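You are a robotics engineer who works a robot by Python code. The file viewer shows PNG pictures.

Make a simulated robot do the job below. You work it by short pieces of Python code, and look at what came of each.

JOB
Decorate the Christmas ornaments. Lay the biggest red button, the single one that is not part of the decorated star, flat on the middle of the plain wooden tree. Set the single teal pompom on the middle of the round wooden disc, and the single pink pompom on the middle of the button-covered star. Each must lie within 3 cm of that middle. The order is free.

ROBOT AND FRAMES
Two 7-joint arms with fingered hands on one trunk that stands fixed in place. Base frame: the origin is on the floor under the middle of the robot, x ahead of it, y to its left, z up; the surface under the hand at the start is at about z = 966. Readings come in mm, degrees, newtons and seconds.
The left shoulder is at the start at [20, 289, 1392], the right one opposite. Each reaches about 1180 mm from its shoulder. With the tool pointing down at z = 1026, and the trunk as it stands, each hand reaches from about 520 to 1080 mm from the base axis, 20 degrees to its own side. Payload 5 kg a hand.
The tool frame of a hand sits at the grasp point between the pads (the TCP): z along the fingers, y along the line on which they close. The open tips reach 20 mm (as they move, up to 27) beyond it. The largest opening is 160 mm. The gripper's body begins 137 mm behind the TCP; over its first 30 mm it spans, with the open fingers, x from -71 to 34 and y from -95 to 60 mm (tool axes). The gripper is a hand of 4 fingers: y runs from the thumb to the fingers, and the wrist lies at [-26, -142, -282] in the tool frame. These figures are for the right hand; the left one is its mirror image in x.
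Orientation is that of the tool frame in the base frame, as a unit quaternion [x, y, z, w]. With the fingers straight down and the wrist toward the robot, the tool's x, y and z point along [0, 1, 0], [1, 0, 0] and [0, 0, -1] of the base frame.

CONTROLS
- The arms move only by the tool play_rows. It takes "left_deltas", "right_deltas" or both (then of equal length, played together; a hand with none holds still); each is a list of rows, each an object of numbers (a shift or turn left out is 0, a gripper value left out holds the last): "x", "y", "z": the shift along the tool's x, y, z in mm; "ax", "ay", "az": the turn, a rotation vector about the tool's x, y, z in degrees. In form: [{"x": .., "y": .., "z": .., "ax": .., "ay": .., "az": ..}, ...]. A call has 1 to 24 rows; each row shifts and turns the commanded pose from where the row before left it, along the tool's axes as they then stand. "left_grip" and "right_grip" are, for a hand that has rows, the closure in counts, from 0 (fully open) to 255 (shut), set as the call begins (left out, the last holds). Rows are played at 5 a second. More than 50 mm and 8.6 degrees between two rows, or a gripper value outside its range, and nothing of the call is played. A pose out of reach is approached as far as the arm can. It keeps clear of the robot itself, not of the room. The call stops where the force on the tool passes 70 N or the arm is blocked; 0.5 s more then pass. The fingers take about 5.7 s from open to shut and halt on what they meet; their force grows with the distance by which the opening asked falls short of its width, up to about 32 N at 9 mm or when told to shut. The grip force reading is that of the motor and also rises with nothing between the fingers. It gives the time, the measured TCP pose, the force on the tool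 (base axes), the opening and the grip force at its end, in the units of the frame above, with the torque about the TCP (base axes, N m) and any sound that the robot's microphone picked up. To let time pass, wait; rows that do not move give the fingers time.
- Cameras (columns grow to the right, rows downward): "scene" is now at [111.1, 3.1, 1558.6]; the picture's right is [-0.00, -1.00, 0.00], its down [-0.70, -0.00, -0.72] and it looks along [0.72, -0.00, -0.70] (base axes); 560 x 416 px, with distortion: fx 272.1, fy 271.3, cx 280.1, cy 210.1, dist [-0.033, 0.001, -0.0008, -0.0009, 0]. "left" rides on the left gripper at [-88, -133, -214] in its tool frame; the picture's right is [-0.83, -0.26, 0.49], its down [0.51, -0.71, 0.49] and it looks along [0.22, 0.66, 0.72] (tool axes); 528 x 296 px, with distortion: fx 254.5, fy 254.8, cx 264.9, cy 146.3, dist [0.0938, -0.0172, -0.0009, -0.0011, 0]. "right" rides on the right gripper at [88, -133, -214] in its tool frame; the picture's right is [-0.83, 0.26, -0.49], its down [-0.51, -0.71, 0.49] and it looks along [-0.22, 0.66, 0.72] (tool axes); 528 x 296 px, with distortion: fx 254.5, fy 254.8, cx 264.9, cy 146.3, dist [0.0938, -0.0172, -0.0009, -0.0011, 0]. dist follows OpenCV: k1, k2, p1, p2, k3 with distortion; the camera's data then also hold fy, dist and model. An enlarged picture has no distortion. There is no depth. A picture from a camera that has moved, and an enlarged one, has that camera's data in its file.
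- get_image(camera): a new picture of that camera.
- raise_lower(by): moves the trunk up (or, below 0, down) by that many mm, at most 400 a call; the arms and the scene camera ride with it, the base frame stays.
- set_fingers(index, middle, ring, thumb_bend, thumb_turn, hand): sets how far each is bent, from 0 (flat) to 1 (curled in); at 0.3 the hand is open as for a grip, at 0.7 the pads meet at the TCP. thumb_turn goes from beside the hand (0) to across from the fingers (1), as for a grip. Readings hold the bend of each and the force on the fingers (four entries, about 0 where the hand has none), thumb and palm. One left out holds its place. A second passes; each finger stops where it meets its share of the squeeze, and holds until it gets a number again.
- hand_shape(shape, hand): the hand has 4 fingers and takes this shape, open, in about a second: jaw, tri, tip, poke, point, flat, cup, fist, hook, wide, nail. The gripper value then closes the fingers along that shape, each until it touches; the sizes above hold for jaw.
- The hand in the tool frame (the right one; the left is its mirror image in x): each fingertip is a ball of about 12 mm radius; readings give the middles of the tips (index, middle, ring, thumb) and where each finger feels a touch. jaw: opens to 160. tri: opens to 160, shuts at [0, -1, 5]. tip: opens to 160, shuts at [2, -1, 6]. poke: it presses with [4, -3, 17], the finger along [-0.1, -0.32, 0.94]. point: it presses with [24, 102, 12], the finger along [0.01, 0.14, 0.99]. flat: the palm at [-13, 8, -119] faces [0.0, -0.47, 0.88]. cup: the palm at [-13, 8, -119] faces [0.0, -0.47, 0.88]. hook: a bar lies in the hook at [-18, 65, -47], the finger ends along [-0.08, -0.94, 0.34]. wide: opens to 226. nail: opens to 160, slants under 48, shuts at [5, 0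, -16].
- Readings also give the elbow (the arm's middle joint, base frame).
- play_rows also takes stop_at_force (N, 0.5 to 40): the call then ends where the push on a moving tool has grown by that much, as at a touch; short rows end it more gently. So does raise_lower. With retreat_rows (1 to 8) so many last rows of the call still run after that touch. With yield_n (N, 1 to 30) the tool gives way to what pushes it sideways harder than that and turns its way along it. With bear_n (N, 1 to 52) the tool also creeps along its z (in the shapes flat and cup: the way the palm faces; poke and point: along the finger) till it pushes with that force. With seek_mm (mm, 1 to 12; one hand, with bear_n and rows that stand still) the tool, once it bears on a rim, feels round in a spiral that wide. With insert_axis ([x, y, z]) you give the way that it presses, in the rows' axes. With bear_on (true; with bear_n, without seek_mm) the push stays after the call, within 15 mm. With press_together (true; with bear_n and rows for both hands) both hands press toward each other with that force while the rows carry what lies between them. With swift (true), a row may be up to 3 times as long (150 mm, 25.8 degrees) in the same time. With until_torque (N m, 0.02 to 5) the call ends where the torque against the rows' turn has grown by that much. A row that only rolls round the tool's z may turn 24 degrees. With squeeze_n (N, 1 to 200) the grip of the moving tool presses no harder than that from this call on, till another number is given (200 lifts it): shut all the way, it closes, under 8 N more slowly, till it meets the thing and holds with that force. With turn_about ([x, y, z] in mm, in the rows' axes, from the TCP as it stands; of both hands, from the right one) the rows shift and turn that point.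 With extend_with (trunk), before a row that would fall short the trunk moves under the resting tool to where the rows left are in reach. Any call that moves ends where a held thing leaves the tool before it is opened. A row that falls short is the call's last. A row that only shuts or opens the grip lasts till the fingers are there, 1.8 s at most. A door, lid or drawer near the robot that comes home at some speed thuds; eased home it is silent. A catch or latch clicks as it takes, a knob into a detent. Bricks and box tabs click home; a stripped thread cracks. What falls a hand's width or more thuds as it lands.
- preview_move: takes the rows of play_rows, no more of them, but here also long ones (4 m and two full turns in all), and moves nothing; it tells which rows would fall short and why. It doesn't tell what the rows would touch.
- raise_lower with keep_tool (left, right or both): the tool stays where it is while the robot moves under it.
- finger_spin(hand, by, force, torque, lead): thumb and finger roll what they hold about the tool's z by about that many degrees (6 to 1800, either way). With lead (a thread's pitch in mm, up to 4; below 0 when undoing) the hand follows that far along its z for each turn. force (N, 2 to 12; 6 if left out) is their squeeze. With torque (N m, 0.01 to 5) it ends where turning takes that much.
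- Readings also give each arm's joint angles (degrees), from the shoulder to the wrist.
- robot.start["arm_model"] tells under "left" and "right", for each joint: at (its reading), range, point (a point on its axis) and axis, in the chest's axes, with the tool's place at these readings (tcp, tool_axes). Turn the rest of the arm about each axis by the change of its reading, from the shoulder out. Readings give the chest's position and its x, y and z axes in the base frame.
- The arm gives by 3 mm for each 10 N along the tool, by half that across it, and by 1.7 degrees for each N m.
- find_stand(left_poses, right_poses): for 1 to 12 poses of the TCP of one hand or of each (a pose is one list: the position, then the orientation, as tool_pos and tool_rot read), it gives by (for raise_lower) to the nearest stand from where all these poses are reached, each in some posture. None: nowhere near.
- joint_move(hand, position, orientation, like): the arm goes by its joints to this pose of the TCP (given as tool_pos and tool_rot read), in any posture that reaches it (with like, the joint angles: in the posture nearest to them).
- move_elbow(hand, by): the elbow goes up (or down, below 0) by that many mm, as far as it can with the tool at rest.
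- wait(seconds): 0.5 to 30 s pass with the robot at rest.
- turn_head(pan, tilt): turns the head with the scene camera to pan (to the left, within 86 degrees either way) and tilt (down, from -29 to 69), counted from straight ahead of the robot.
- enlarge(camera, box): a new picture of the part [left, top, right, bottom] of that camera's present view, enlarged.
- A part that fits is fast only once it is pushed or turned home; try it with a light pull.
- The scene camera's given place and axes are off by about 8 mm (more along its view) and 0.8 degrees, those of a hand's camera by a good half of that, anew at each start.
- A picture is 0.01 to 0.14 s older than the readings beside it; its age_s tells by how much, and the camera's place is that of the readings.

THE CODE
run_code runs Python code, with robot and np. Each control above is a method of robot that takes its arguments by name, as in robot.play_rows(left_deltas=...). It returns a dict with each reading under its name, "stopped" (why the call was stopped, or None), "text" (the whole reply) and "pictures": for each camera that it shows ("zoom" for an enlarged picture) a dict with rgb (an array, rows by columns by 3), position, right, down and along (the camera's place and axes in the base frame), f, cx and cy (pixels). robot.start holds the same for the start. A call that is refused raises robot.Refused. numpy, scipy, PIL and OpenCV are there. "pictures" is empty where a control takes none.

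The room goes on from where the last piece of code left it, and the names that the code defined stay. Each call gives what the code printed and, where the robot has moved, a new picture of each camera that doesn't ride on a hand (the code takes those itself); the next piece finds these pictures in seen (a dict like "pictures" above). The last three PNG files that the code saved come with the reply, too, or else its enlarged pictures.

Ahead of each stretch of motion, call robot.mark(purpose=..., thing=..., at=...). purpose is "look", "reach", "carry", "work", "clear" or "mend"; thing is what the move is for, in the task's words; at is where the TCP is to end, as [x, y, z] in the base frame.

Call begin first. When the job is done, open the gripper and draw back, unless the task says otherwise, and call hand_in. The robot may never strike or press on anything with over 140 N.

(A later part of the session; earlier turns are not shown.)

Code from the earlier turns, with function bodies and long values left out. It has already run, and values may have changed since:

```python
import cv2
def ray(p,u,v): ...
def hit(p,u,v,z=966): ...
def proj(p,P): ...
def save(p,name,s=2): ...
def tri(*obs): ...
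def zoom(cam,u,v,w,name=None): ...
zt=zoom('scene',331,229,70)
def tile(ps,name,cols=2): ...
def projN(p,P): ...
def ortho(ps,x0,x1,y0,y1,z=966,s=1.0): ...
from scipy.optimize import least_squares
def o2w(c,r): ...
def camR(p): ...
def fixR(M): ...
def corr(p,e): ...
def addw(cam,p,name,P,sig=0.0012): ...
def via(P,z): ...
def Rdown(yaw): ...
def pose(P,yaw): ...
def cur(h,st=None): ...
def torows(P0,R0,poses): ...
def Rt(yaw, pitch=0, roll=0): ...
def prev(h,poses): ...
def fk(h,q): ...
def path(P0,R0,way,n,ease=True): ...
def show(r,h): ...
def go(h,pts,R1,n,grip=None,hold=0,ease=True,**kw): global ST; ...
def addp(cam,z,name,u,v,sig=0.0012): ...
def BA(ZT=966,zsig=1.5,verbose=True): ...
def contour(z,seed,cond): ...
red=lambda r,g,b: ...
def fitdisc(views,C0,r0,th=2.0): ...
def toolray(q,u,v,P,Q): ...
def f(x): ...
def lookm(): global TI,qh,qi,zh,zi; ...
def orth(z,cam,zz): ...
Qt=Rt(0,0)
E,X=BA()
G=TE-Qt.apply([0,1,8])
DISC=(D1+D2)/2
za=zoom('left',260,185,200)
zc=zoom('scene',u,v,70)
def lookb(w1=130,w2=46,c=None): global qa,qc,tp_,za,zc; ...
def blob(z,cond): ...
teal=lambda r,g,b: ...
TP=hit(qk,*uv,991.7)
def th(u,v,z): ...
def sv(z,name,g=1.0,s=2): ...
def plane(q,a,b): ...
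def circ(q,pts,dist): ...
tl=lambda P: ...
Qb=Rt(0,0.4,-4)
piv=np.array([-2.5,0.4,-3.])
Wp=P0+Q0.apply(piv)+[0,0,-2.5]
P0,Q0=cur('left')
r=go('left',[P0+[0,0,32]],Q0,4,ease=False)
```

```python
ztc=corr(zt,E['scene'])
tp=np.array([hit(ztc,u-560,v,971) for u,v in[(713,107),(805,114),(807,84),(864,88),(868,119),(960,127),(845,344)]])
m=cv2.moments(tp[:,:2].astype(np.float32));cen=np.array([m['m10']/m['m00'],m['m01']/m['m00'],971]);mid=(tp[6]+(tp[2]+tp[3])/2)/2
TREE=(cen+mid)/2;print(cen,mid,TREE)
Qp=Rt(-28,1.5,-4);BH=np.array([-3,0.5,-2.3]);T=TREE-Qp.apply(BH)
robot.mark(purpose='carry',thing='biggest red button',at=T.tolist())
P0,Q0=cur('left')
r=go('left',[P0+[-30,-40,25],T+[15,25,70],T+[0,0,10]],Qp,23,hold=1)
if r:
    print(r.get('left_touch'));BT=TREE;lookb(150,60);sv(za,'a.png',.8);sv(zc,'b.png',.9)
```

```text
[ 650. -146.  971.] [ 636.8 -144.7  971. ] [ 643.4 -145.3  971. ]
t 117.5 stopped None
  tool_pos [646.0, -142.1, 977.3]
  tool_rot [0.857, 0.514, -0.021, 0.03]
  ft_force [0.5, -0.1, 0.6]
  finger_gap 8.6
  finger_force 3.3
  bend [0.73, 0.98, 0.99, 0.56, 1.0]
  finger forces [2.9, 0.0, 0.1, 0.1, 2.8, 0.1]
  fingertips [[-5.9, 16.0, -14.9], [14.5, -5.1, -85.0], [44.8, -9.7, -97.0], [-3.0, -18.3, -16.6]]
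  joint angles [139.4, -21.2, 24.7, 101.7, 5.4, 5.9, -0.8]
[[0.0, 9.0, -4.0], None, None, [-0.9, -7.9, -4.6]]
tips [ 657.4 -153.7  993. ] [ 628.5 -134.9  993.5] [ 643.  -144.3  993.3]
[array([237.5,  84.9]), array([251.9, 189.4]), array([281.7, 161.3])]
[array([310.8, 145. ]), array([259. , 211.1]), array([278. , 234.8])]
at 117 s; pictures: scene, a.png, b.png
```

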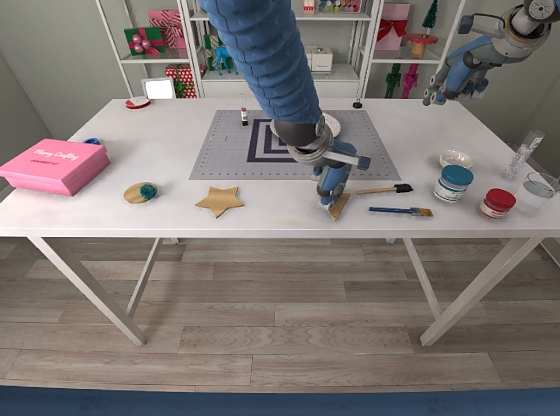

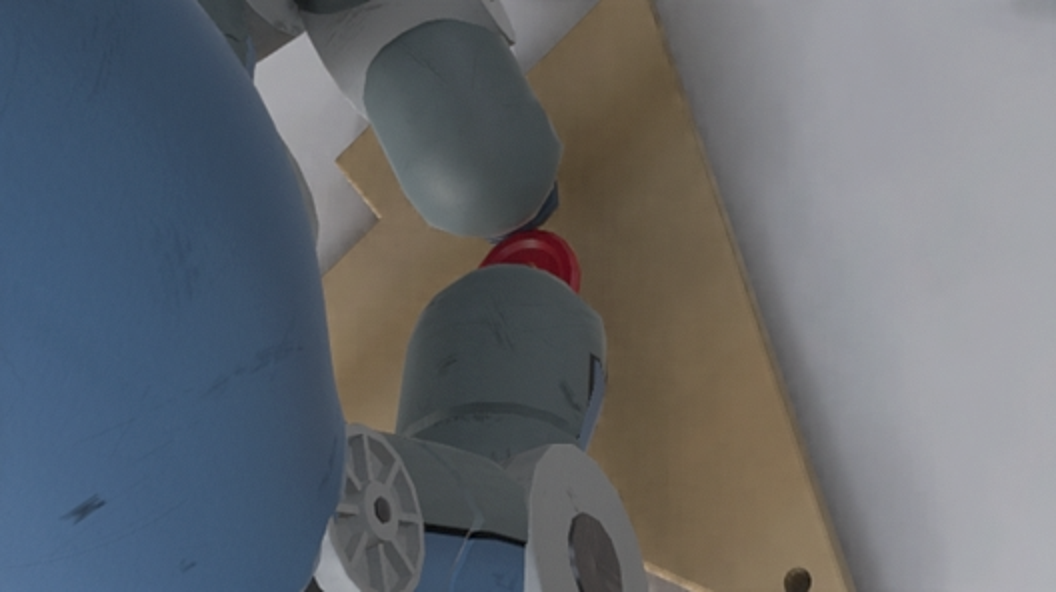

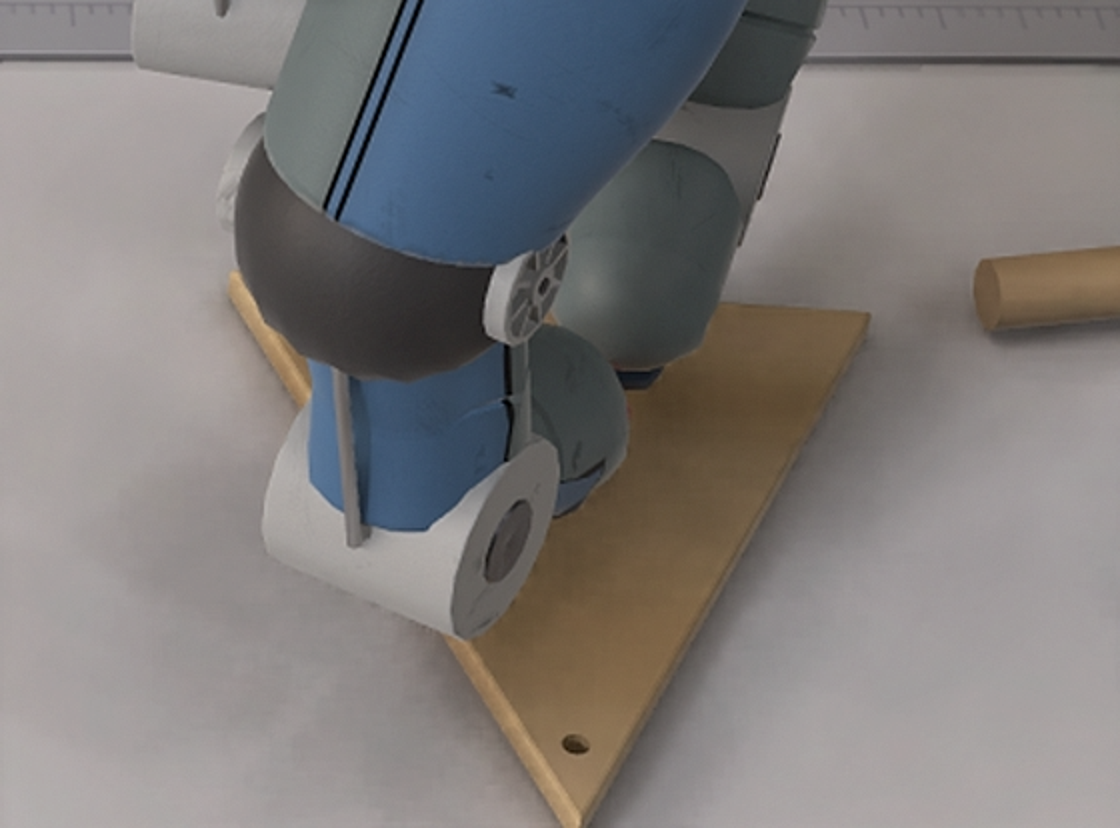

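```python
P0,Q0=cur('left')
r=go('left',[P0+[0,-0.7,-8.3]],Q0,5,stop_at_force=2.0)
P0,Q0=cur('left');T=P0+[0,25,85]
robot.mark(purpose='clear',thing='biggest red button',at=T.tolist())
r=robot.play_rows(left_deltas=[{'x':0}]*4,left_grip=220);ST=r;show(r,'left')
assert r['left_finger_gap']>15
r=go('left',[P0+[0,0,60],T],Q0,7,hold=1)
Lh=robot.get_image(camera='left')['pictures']['left'];Sh=robot.get_image(camera='scene')['pictures']['scene']
u,v=proj(corr(Lh,E['left']),TREE);za=zoom('left',u,min(v,245),170);zc=zoom('scene',*proj(corr(Sh,E['scene']),TREE),70);zk=zoom('scene',144,191,60)
tile([za,zc,zk],'a.png')
```

```text
t 119.2 stopped None
  tool_pos [646.8, -144.7, 968.9]
  tool_rot [0.857, 0.515, -0.023, 0.03]
  ft_force [0.2, 1.2, 0.1]
  finger_gap 8.6
  finger_force 3.1
  bend [0.73, 0.98, 0.99, 0.56, 1.0]
  finger forces [3.0, 0.1, 0.0, 0.1, 2.8, 0.0]
  fingertips [[-5.9, 16.0, -14.9], [14.5, -5.1, -85.0], [44.8, -9.7, -97.0], [-3.0, -18.3, -16.6]]
  joint angles [138.3, -21.4, 24.5, 101.5, 5.4, 6.7, -0.9]
t 121.2 stopped None
  tool_pos [646.8, -144.8, 969.0]
  tool_rot [0.857, 0.515, -0.023, 0.03]
  ft_force [0.3, 0.1, 0.1]
  finger_gap 21.4
  finger_force 0.1
  bend [0.72, 0.93, 0.95, 0.5, 1.0]
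  finger forces [0.0, 0.0, 0.0, 0.0, 0.0, 0.1]
  fingertips [[-4.5, 23.6, -14.9], [15.3, -6.6, -73.5], [44.6, -11.4, -87.4], [-2.5, -25.9, -16.3]]
  joint angles [138.4, -21.4, 24.5, 101.5, 5.4, 6.7, -0.9]
t 123.1 stopped None
  tool_pos [646.2, -119.8, 1052.6]
  tool_rot [0.857, 0.515, -0.022, 0.031]
  ft_force [0.4, 0.7, -0.3]
  finger_gap 21.4
  finger_force 0.1
  bend [0.72, 0.93, 0.95, 0.5, 1.0]
  finger forces [0.0, 0.1, 0.0, 0.0, 0.0, 0.1]
  fingertips [[-4.5, 23.6, -14.9], [15.3, -6.6, -73.5], [44.6, -11.4, -87.4], [-2.5, -25.9, -16.3]]
  joint angles [146.4, -15.8, 26.2, 103.8, 4.4, -0.2, -1.7]
at 123 s; pictures: scene, a.png
```

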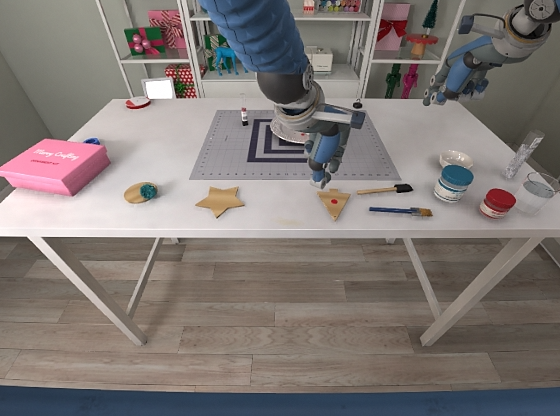

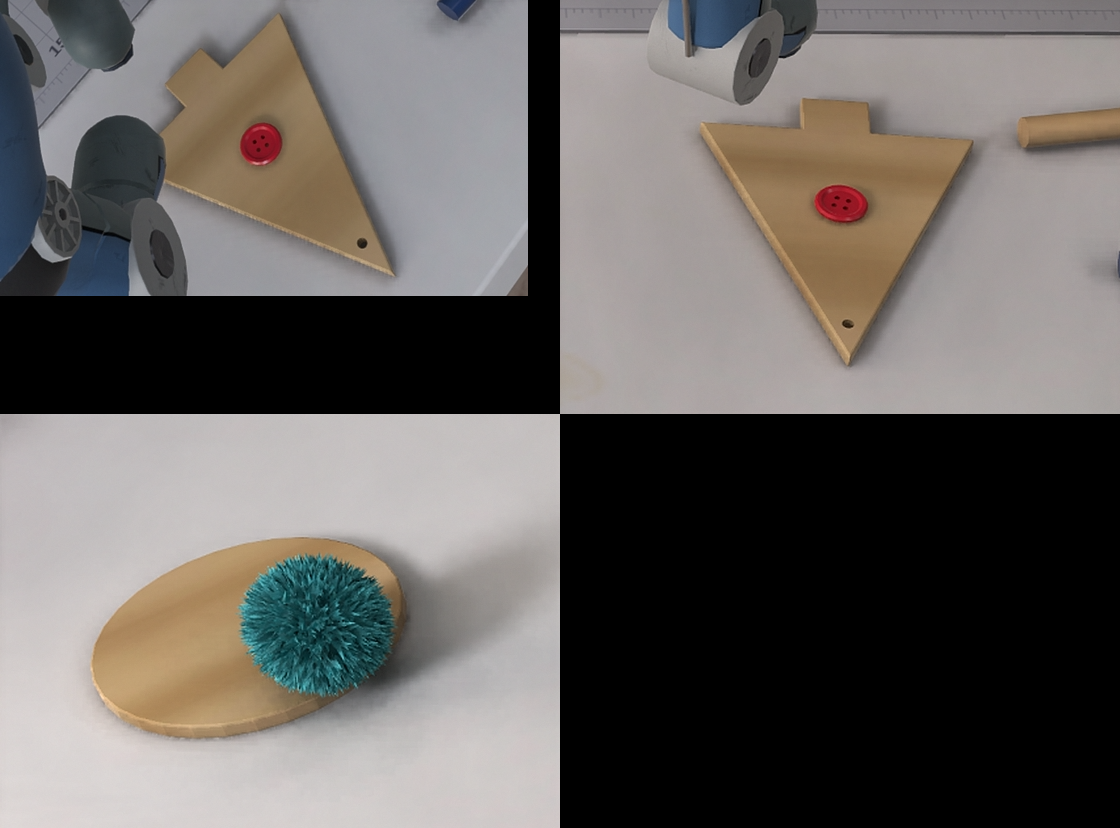

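```python
qk=corr(zk,E['scene']);TP2=hit(qk,*blob(zk,teal),991.7);print(TP,TP2);TE=(TP+TP2)/2
robot.mark(purpose='mend',thing='teal pompom',at=(TE+[0,0,7]).tolist())
r=robot.hand_shape(shape='tri',hand='left');ST=r
r=go('left',[[660,200,1075],[TE[0]-1,TE[1]-15,1075],[TE[0]-1,TE[1],1048]],Qt,18,grip=150,hold=2)
P0,Q0=cur('left')
Lh=robot.get_image(camera='left')['pictures']['left'];Sh=robot.get_image(camera='scene')['pictures']['scene']
za=zoom('left',*proj(corr(Lh,E['left']),TE+[15,0,20]),200);zc=zoom('scene',*proj(corr(Sh,E['scene']),TE+[0,20,20]),80)
qa=corr(za,E['left']);qc=corr(zc,E['scene']);print(blob(za,teal),blob(zc,teal),hit(qa,*blob(za,teal),991.7),hit(qc,*blob(zc,teal),991.7),tri((qa,*blob(za,teal)),(qc,*blob(zc,teal))))
tile([za,zc],'a.png')
```

```text
[663.6 357.1 991.7] [663.7 357.2 991.7]
t 128.7 stopped None
  tool_pos [661.7, 360.3, 1050.8]
  tool_rot [0.706, 0.708, 0.0, 0.001]
  ft_force [0.9, 0.5, 0.1]
  finger_gap 66.6
  finger_force 0.0
  bend [0.53, 0.54, 0.95, 0.53, 1.0]
  finger forces [0.0, 0.0, 0.0, 0.0, 0.1, 0.0]
  fingertips [[-16.4, 44.5, 6.1], [16.4, 45.4, 5.7], [44.6, -11.4, -87.4], [0.5, -47.1, 4.0]]
  joint angles [152.3, 11.7, -5.7, 118.4, -3.9, 4.2, -9.0]
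(66.49712150149077, 161.9452375391013) (348.7102973787457, 246.95769602547335) [746.9 484.1 991.7] [663.3 357.2 991.7] (array([723.2, 428.8, 980.1]), [50.7, 50.7])
at 129 s; pictures: scene, a.png
```

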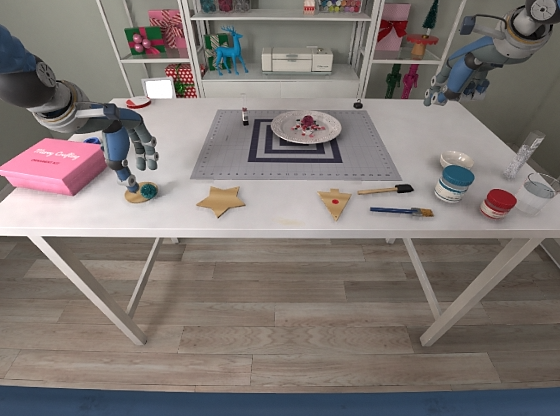

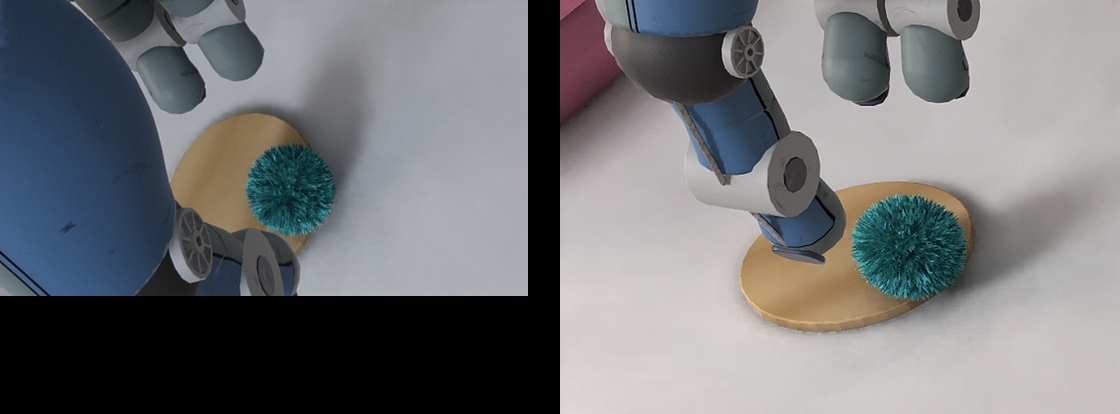

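```python
TE,e=tri((qa,291,189),(qc,348.7,247));print(TE,e)
assert np.linalg.norm(TE-[663.5,357.2,991.7])<5
G=TE-Qt.apply([0,1,7]);G[2]=max(G[2],998)
r=go('left',[G+[0,0,25],G],Qt,6)
r=robot.play_rows(left_deltas=[{'x':0}]*8,left_grip=255,squeeze_n=2.5);ST=r;show(r,'left');print(r.get('left_touch'))
za=zoom('left',260,185,200);zc=zoom('scene',144,188,70);tile([za,zc],'a.png')
```

```text
[668.3 360.  987.6] [0.4, 0.4]
Traceback (most recent call last):
  File "code56", line 2, in <module>
    assert np.linalg.norm(TE-[663.5,357.2,991.7])<5
           ^^^^^^^^^^^^^^^^^^^^^^^^^^^^^^^^^^^^^^^^
AssertionError
at 129 s; pictures: none, as the robot has not moved
```

```python
def cfit(q,pts,z):
    Pp=np.array([hit(q,u,v,z)[:2] for u,v in pts]);s=least_squares(lambda x:np.linalg.norm(Pp-x,axis=1)-45,[686,392]);return s.x,np.round(s.fun,1)
for z in(967,971):
    print(z,cfit(qa,[(172,183),(185,152),(210,126),(252,113),(288,122),(305,141)],z),cfit(qc,[(u-560,v) for u,v in[(741,275),(748,252),(760,235),(850,186),(905,181),(950,192),(972,222),(760,311),(820,324)]],z))
for q,rad in((qa,45.5),(qc,53)): print('radius',rad/q['f']*np.linalg.norm(TE-q['position']))
print(hit(qa,291,189,991.7),hit(qc,348.7,247,991.7))
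zk=zoom('scene',148,191,40,None);sv(zk,'a.png',.8)
```

```text
967 (array([691.4, 395.8]), array([-0.8,  0.5,  0.6, -0.8,  0.1, -0. ])) (array([691.3, 396.4]), array([-0.2, -0.3,  0.1,  0.9,  0.4,  0.5,  0. ,  0.8,  1.1]))
971 (array([688.4, 394.2]), array([-1. ,  0.5,  0.7, -0.6,  0.1, -0.3])) (array([686.4, 393. ]), array([-0.5, -0.4, -0. ,  0.7,  0.2,  0.1, -0.5,  0.4,  0.6]))
radius 22.031321388717664
radius 23.459096443694143
[666.4 358.2 991.7] [663.2 357.2 991.7]
at 129 s; pictures: a.png
```

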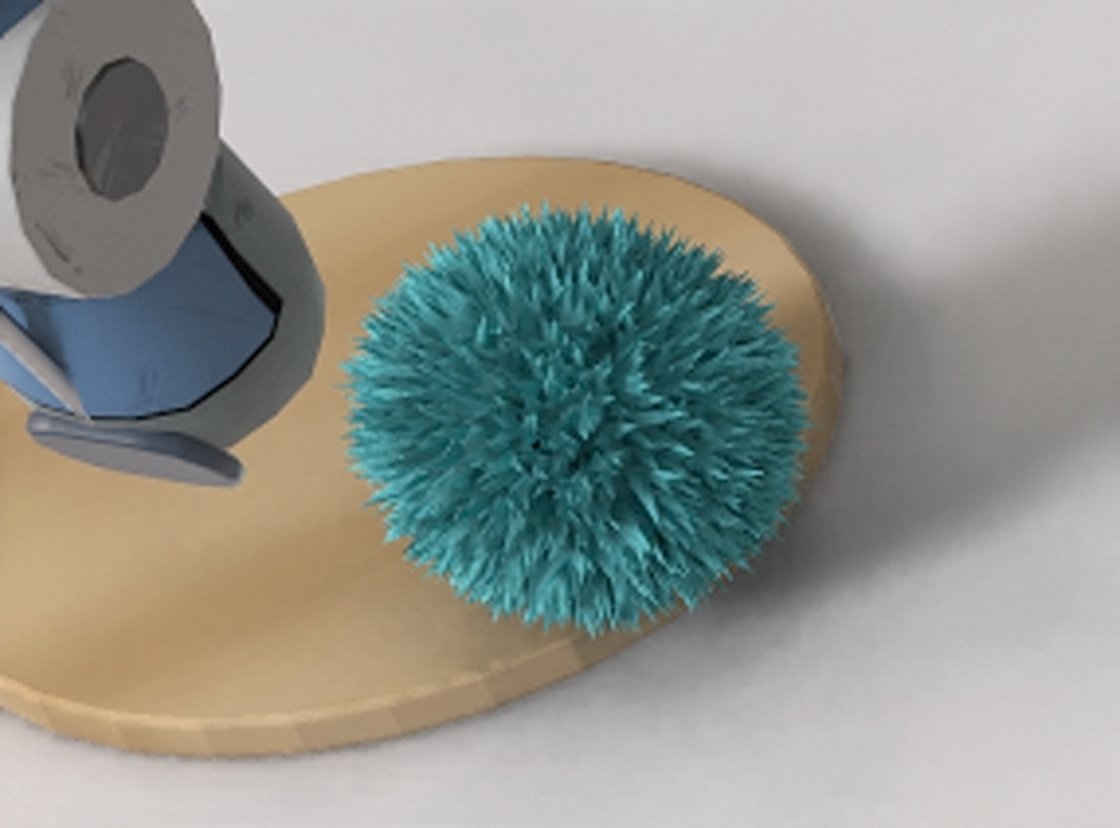

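```python
TE=np.array([665.3,358,991]);G=TE-Qt.apply([0,1,7])
r=go('left',[G+[0,0,25],G],Qt,6)
r=robot.play_rows(left_deltas=[{'x':0}]*8,left_grip=255,squeeze_n=2.5);ST=r;show(r,'left');print(r.get('left_touch'))
za=zoom('left',260,185,200);zc=zoom('scene',144,188,70);tile([za,zc],'a.png')
```

```text
t 130.5 stopped None
  tool_pos [664.4, 356.6, 996.6]
  tool_rot [0.706, 0.708, 0.001, 0.001]
  ft_force [0.5, 0.0, -0.2]
  finger_gap 66.6
  finger_force 0.0
  bend [0.53, 0.54, 0.95, 0.53, 1.0]
  finger forces [0.1, 0.0, 0.0, 0.0, 0.0, 0.0]
  fingertips [[-16.4, 44.5, 6.1], [16.4, 45.4, 5.7], [44.6, -11.4, -87.4], [0.5, -47.1, 4.0]]
  joint angles [146.0, 12.0, -4.9, 118.2, -4.0, 10.2, -8.9]
t 133.8 stopped None
  tool_pos [664.2, 356.2, 997.1]
  tool_rot [0.706, 0.708, 0.002, -0.001]
  ft_force [-0.5, -0.8, -0.1]
  finger_gap 27.7
  finger_force 2.3
  bend [0.65, 0.63, 0.98, 0.62, 1.0]
  finger forces [1.4, 0.7, 0.0, 0.0, 2.0, 0.0]
  fingertips [[-14.7, 20.3, 7.2], [14.5, 25.8, 6.2], [44.9, -10.2, -93.1], [0.5, -29.9, 4.3]]
  joint angles [146.1, 12.0, -4.9, 118.3, -3.9, 10.2, -8.9]
[[-9.4, 10.9, 7.3], [10.6, 15.7, 3.7], None, [2.9, -18.6, 5.9]]
at 134 s; pictures: scene, a.png
```

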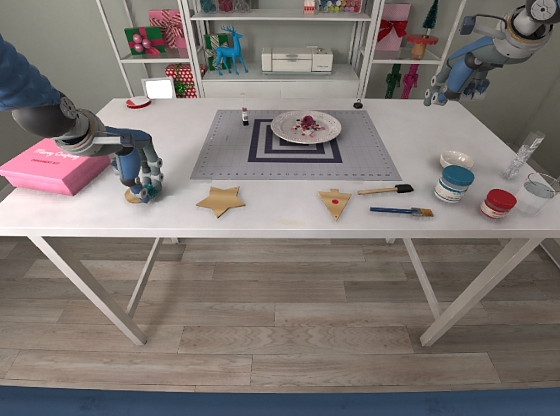

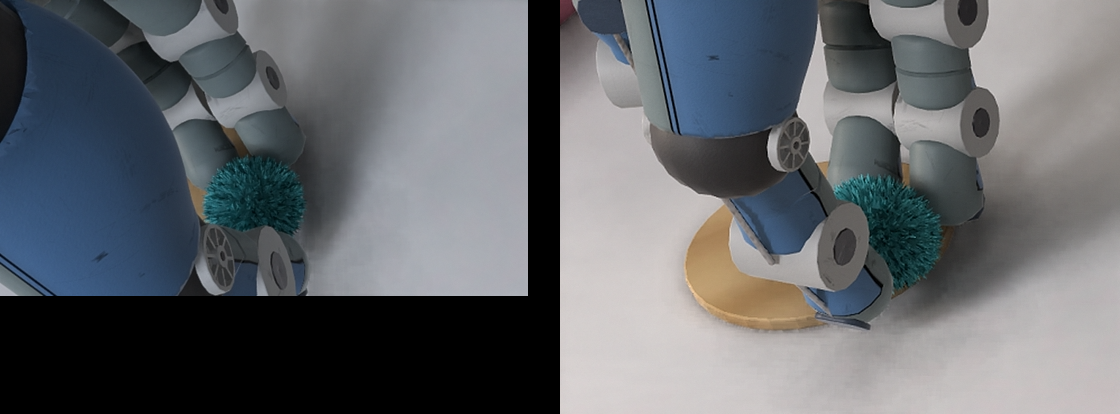

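```python
P0,Q0=cur('left');T=np.array([688.3,391.5,P0[2]-0.3])
robot.mark(purpose='mend',thing='teal pompom',at=T.tolist())
r=go('left',[P0+[0,0,20],T+[0,0,20],T],Q0,9,hold=1)
robot.mark(purpose='clear',thing='teal pompom',at=T.tolist())
for g in(204,196,189,181):
    r=robot.play_rows(left_deltas=[{'x':0}],left_grip=g);ST=r;print(r['time_s'],r['left_finger_gap'],r['left_finger forces'],r['stopped'])
za=zoom('left',260,185,200);zc=zoom('scene',141,188,70);tile([za,zc],'a.png')
print(proj(corr(za,E['left']),DISC+[0,0,20]),proj(corr(zc,E['scene']),DISC+[0,0,20]))
```

```text
t 136.0 stopped None
  tool_pos [688.5, 393.1, 999.1]
  tool_rot [0.706, 0.708, 0.001, -0.001]
  ft_force [0.5, 0.2, -0.2]
  finger_gap 27.0
  finger_force 2.9
  bend [0.65, 0.64, 0.98, 0.62, 1.0]
  finger forces [1.5, 0.1, 0.1, 0.0, 1.5, 0.1]
  fingertips [[-14.7, 20.3, 7.2], [16.6, 26.1, 6.4], [44.6, -9.9, -94.7], [0.1, -28.4, 3.6]]
  joint angles [144.8, 16.2, -5.8, 113.0, -6.3, 6.5, -10.7]
137.0 31.2 [0.0, 0.5, 0.0, 0.0, 0.5, 0.0] None
138.2 35.7 [0.0, 0.0, 0.0, 0.1, 0.0, 0.0] None
138.7 42.1 [0.0, 0.0, 0.0, 0.0, 0.0, 0.0] None
139.3 46.0 [0.0, 0.1, 0.0, 0.0, 0.0, 0.0] None
[263.1 209.4] [265.2 192.5]
at 139 s; pictures: scene, a.png
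```

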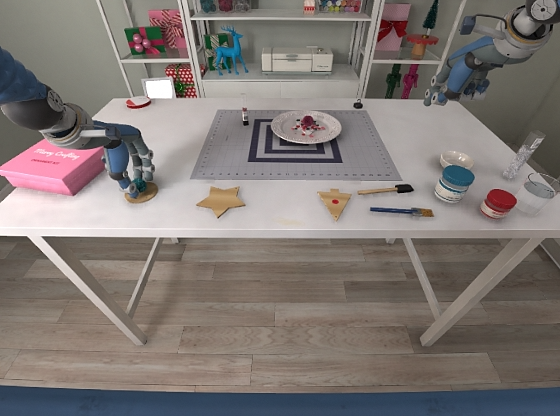

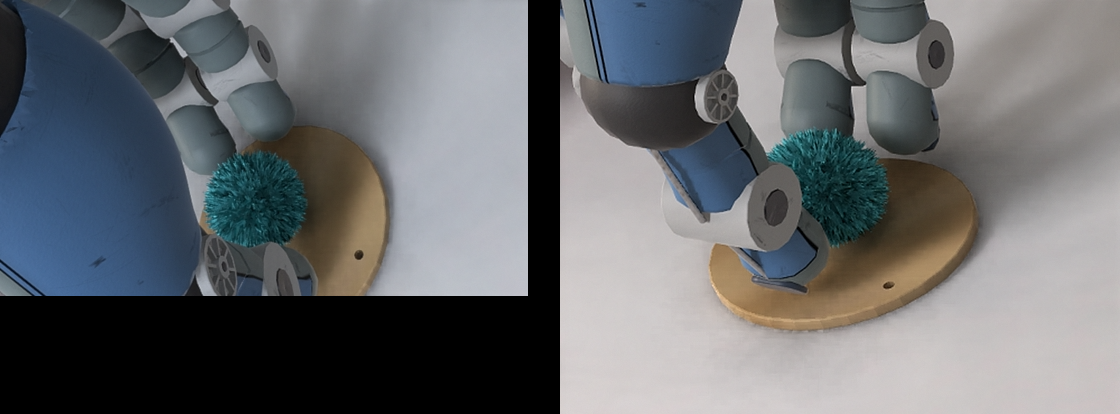

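```python
P0,Q0=cur('left');T=np.array([680,440,1170.])
robot.mark(purpose='clear',thing='teal pompom',at=T.tolist())
poses=[(P0,Q0),(P0,Q0)]+path(P0,Q0,([P0+[0,0,90],P0+[0,0,130],T],Q0),12)
r=robot.play_rows(left_deltas=torows(P0,Q0,poses),left_grip=110);ST=r;show(r,'left')
def check():
    global zA,zB,zC
    Sh=robot.get_image(camera='scene')['pictures']['scene'];S=corr(Sh,E['scene'])
    zA=zoom('scene',*proj(S,DISC+[0,0,10]),60);zB=zoom('scene',*proj(S,TREE),70);zC=zoom('scene',*proj(S,[1050,-100,985]),50)
    t=hit(corr(zA,E['scene']),*blob(zA,teal),991);print('teal',t,np.linalg.norm((t-DISC)[:2]))
    b=hit(corr(zB,E['scene']),*blob(zB,lambda r,g,b:(r>2.2*g)&(r>1.9*b)&(r>50)),972.7);print('button',b,np.linalg.norm((b-cen)[:2]),np.linalg.norm((b-mid)[:2]))
    return Sh
check();r=robot.wait(seconds=2);ST=r;Sh=check()
tile([zA,zB,zC],'a.png');save(Sh,'s.png')
```

```text
t 144.1 stopped None
  tool_pos [680.2, 438.4, 1169.3]
  tool_rot [0.706, 0.708, 0.001, 0.0]
  ft_force [-0.2, 0.1, 0.3]
  finger_gap 87.6
  finger_force 0.1
  bend [0.48, 0.47, 0.95, 0.49, 1.0]
  finger forces [0.0, 0.0, 0.0, 0.0, 0.0, 0.0]
  fingertips [[-16.0, 57.4, 6.6], [15.8, 57.5, 5.4], [45.5, -11.4, -87.0], [-0.3, -59.0, 4.7]]
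  joint angles [161.9, 17.5, -9.7, 108.2, -7.5, -14.5, -12.4]
teal [688.9 394.6 991. ] 3.6861591894092545
button [ 643.3 -145.5  972.7] 6.721231522177296 6.529279472434358
teal [689.  394.5 991. ] 3.690255150469277
button [ 643.3 -145.5  972.7] 6.667704417539751 6.5843134447976635
at 146 s; pictures: scene, a.png, s.png
```

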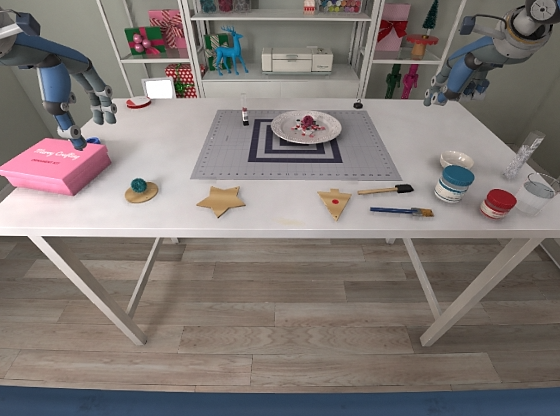

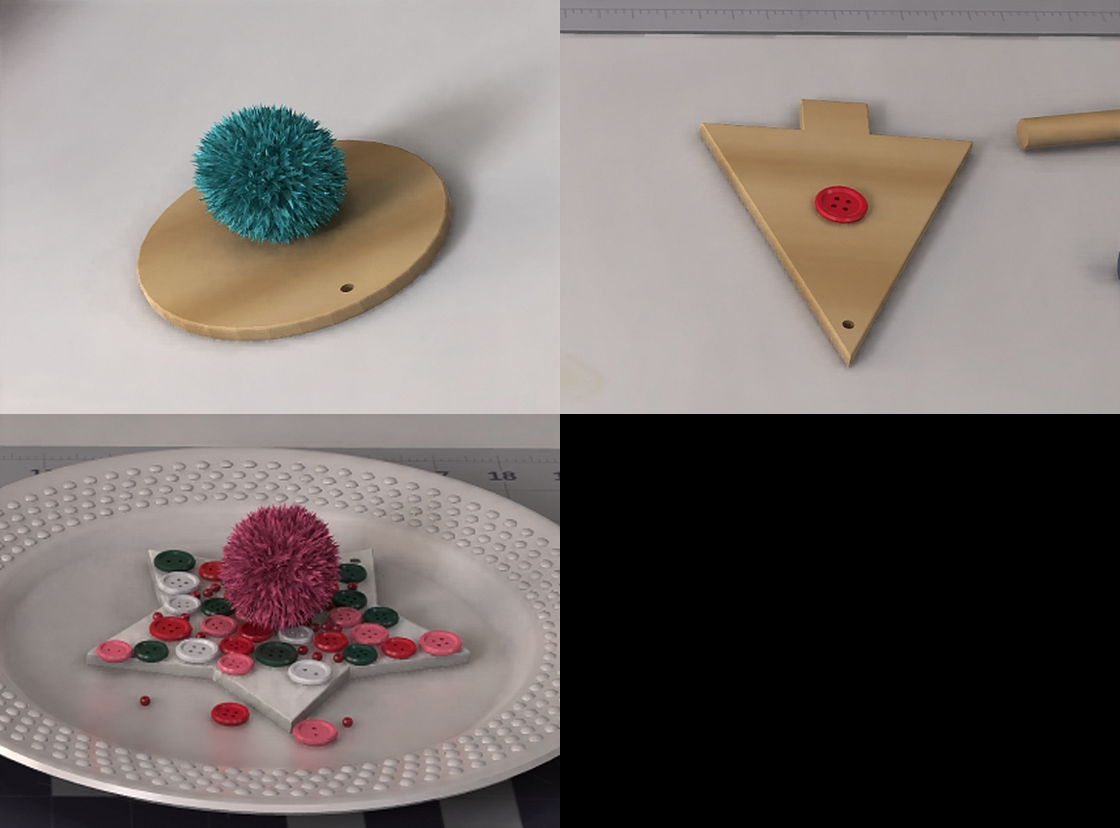

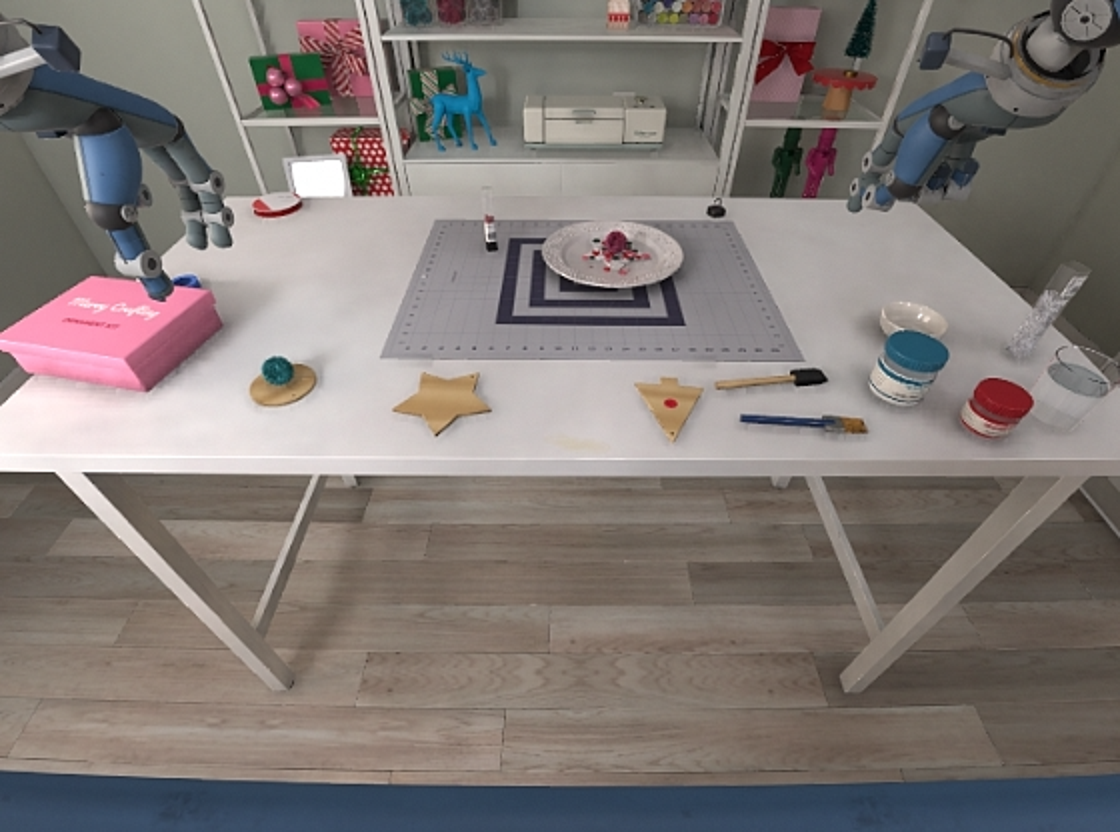

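Request:
hand_in()

```text
Handed in.
```

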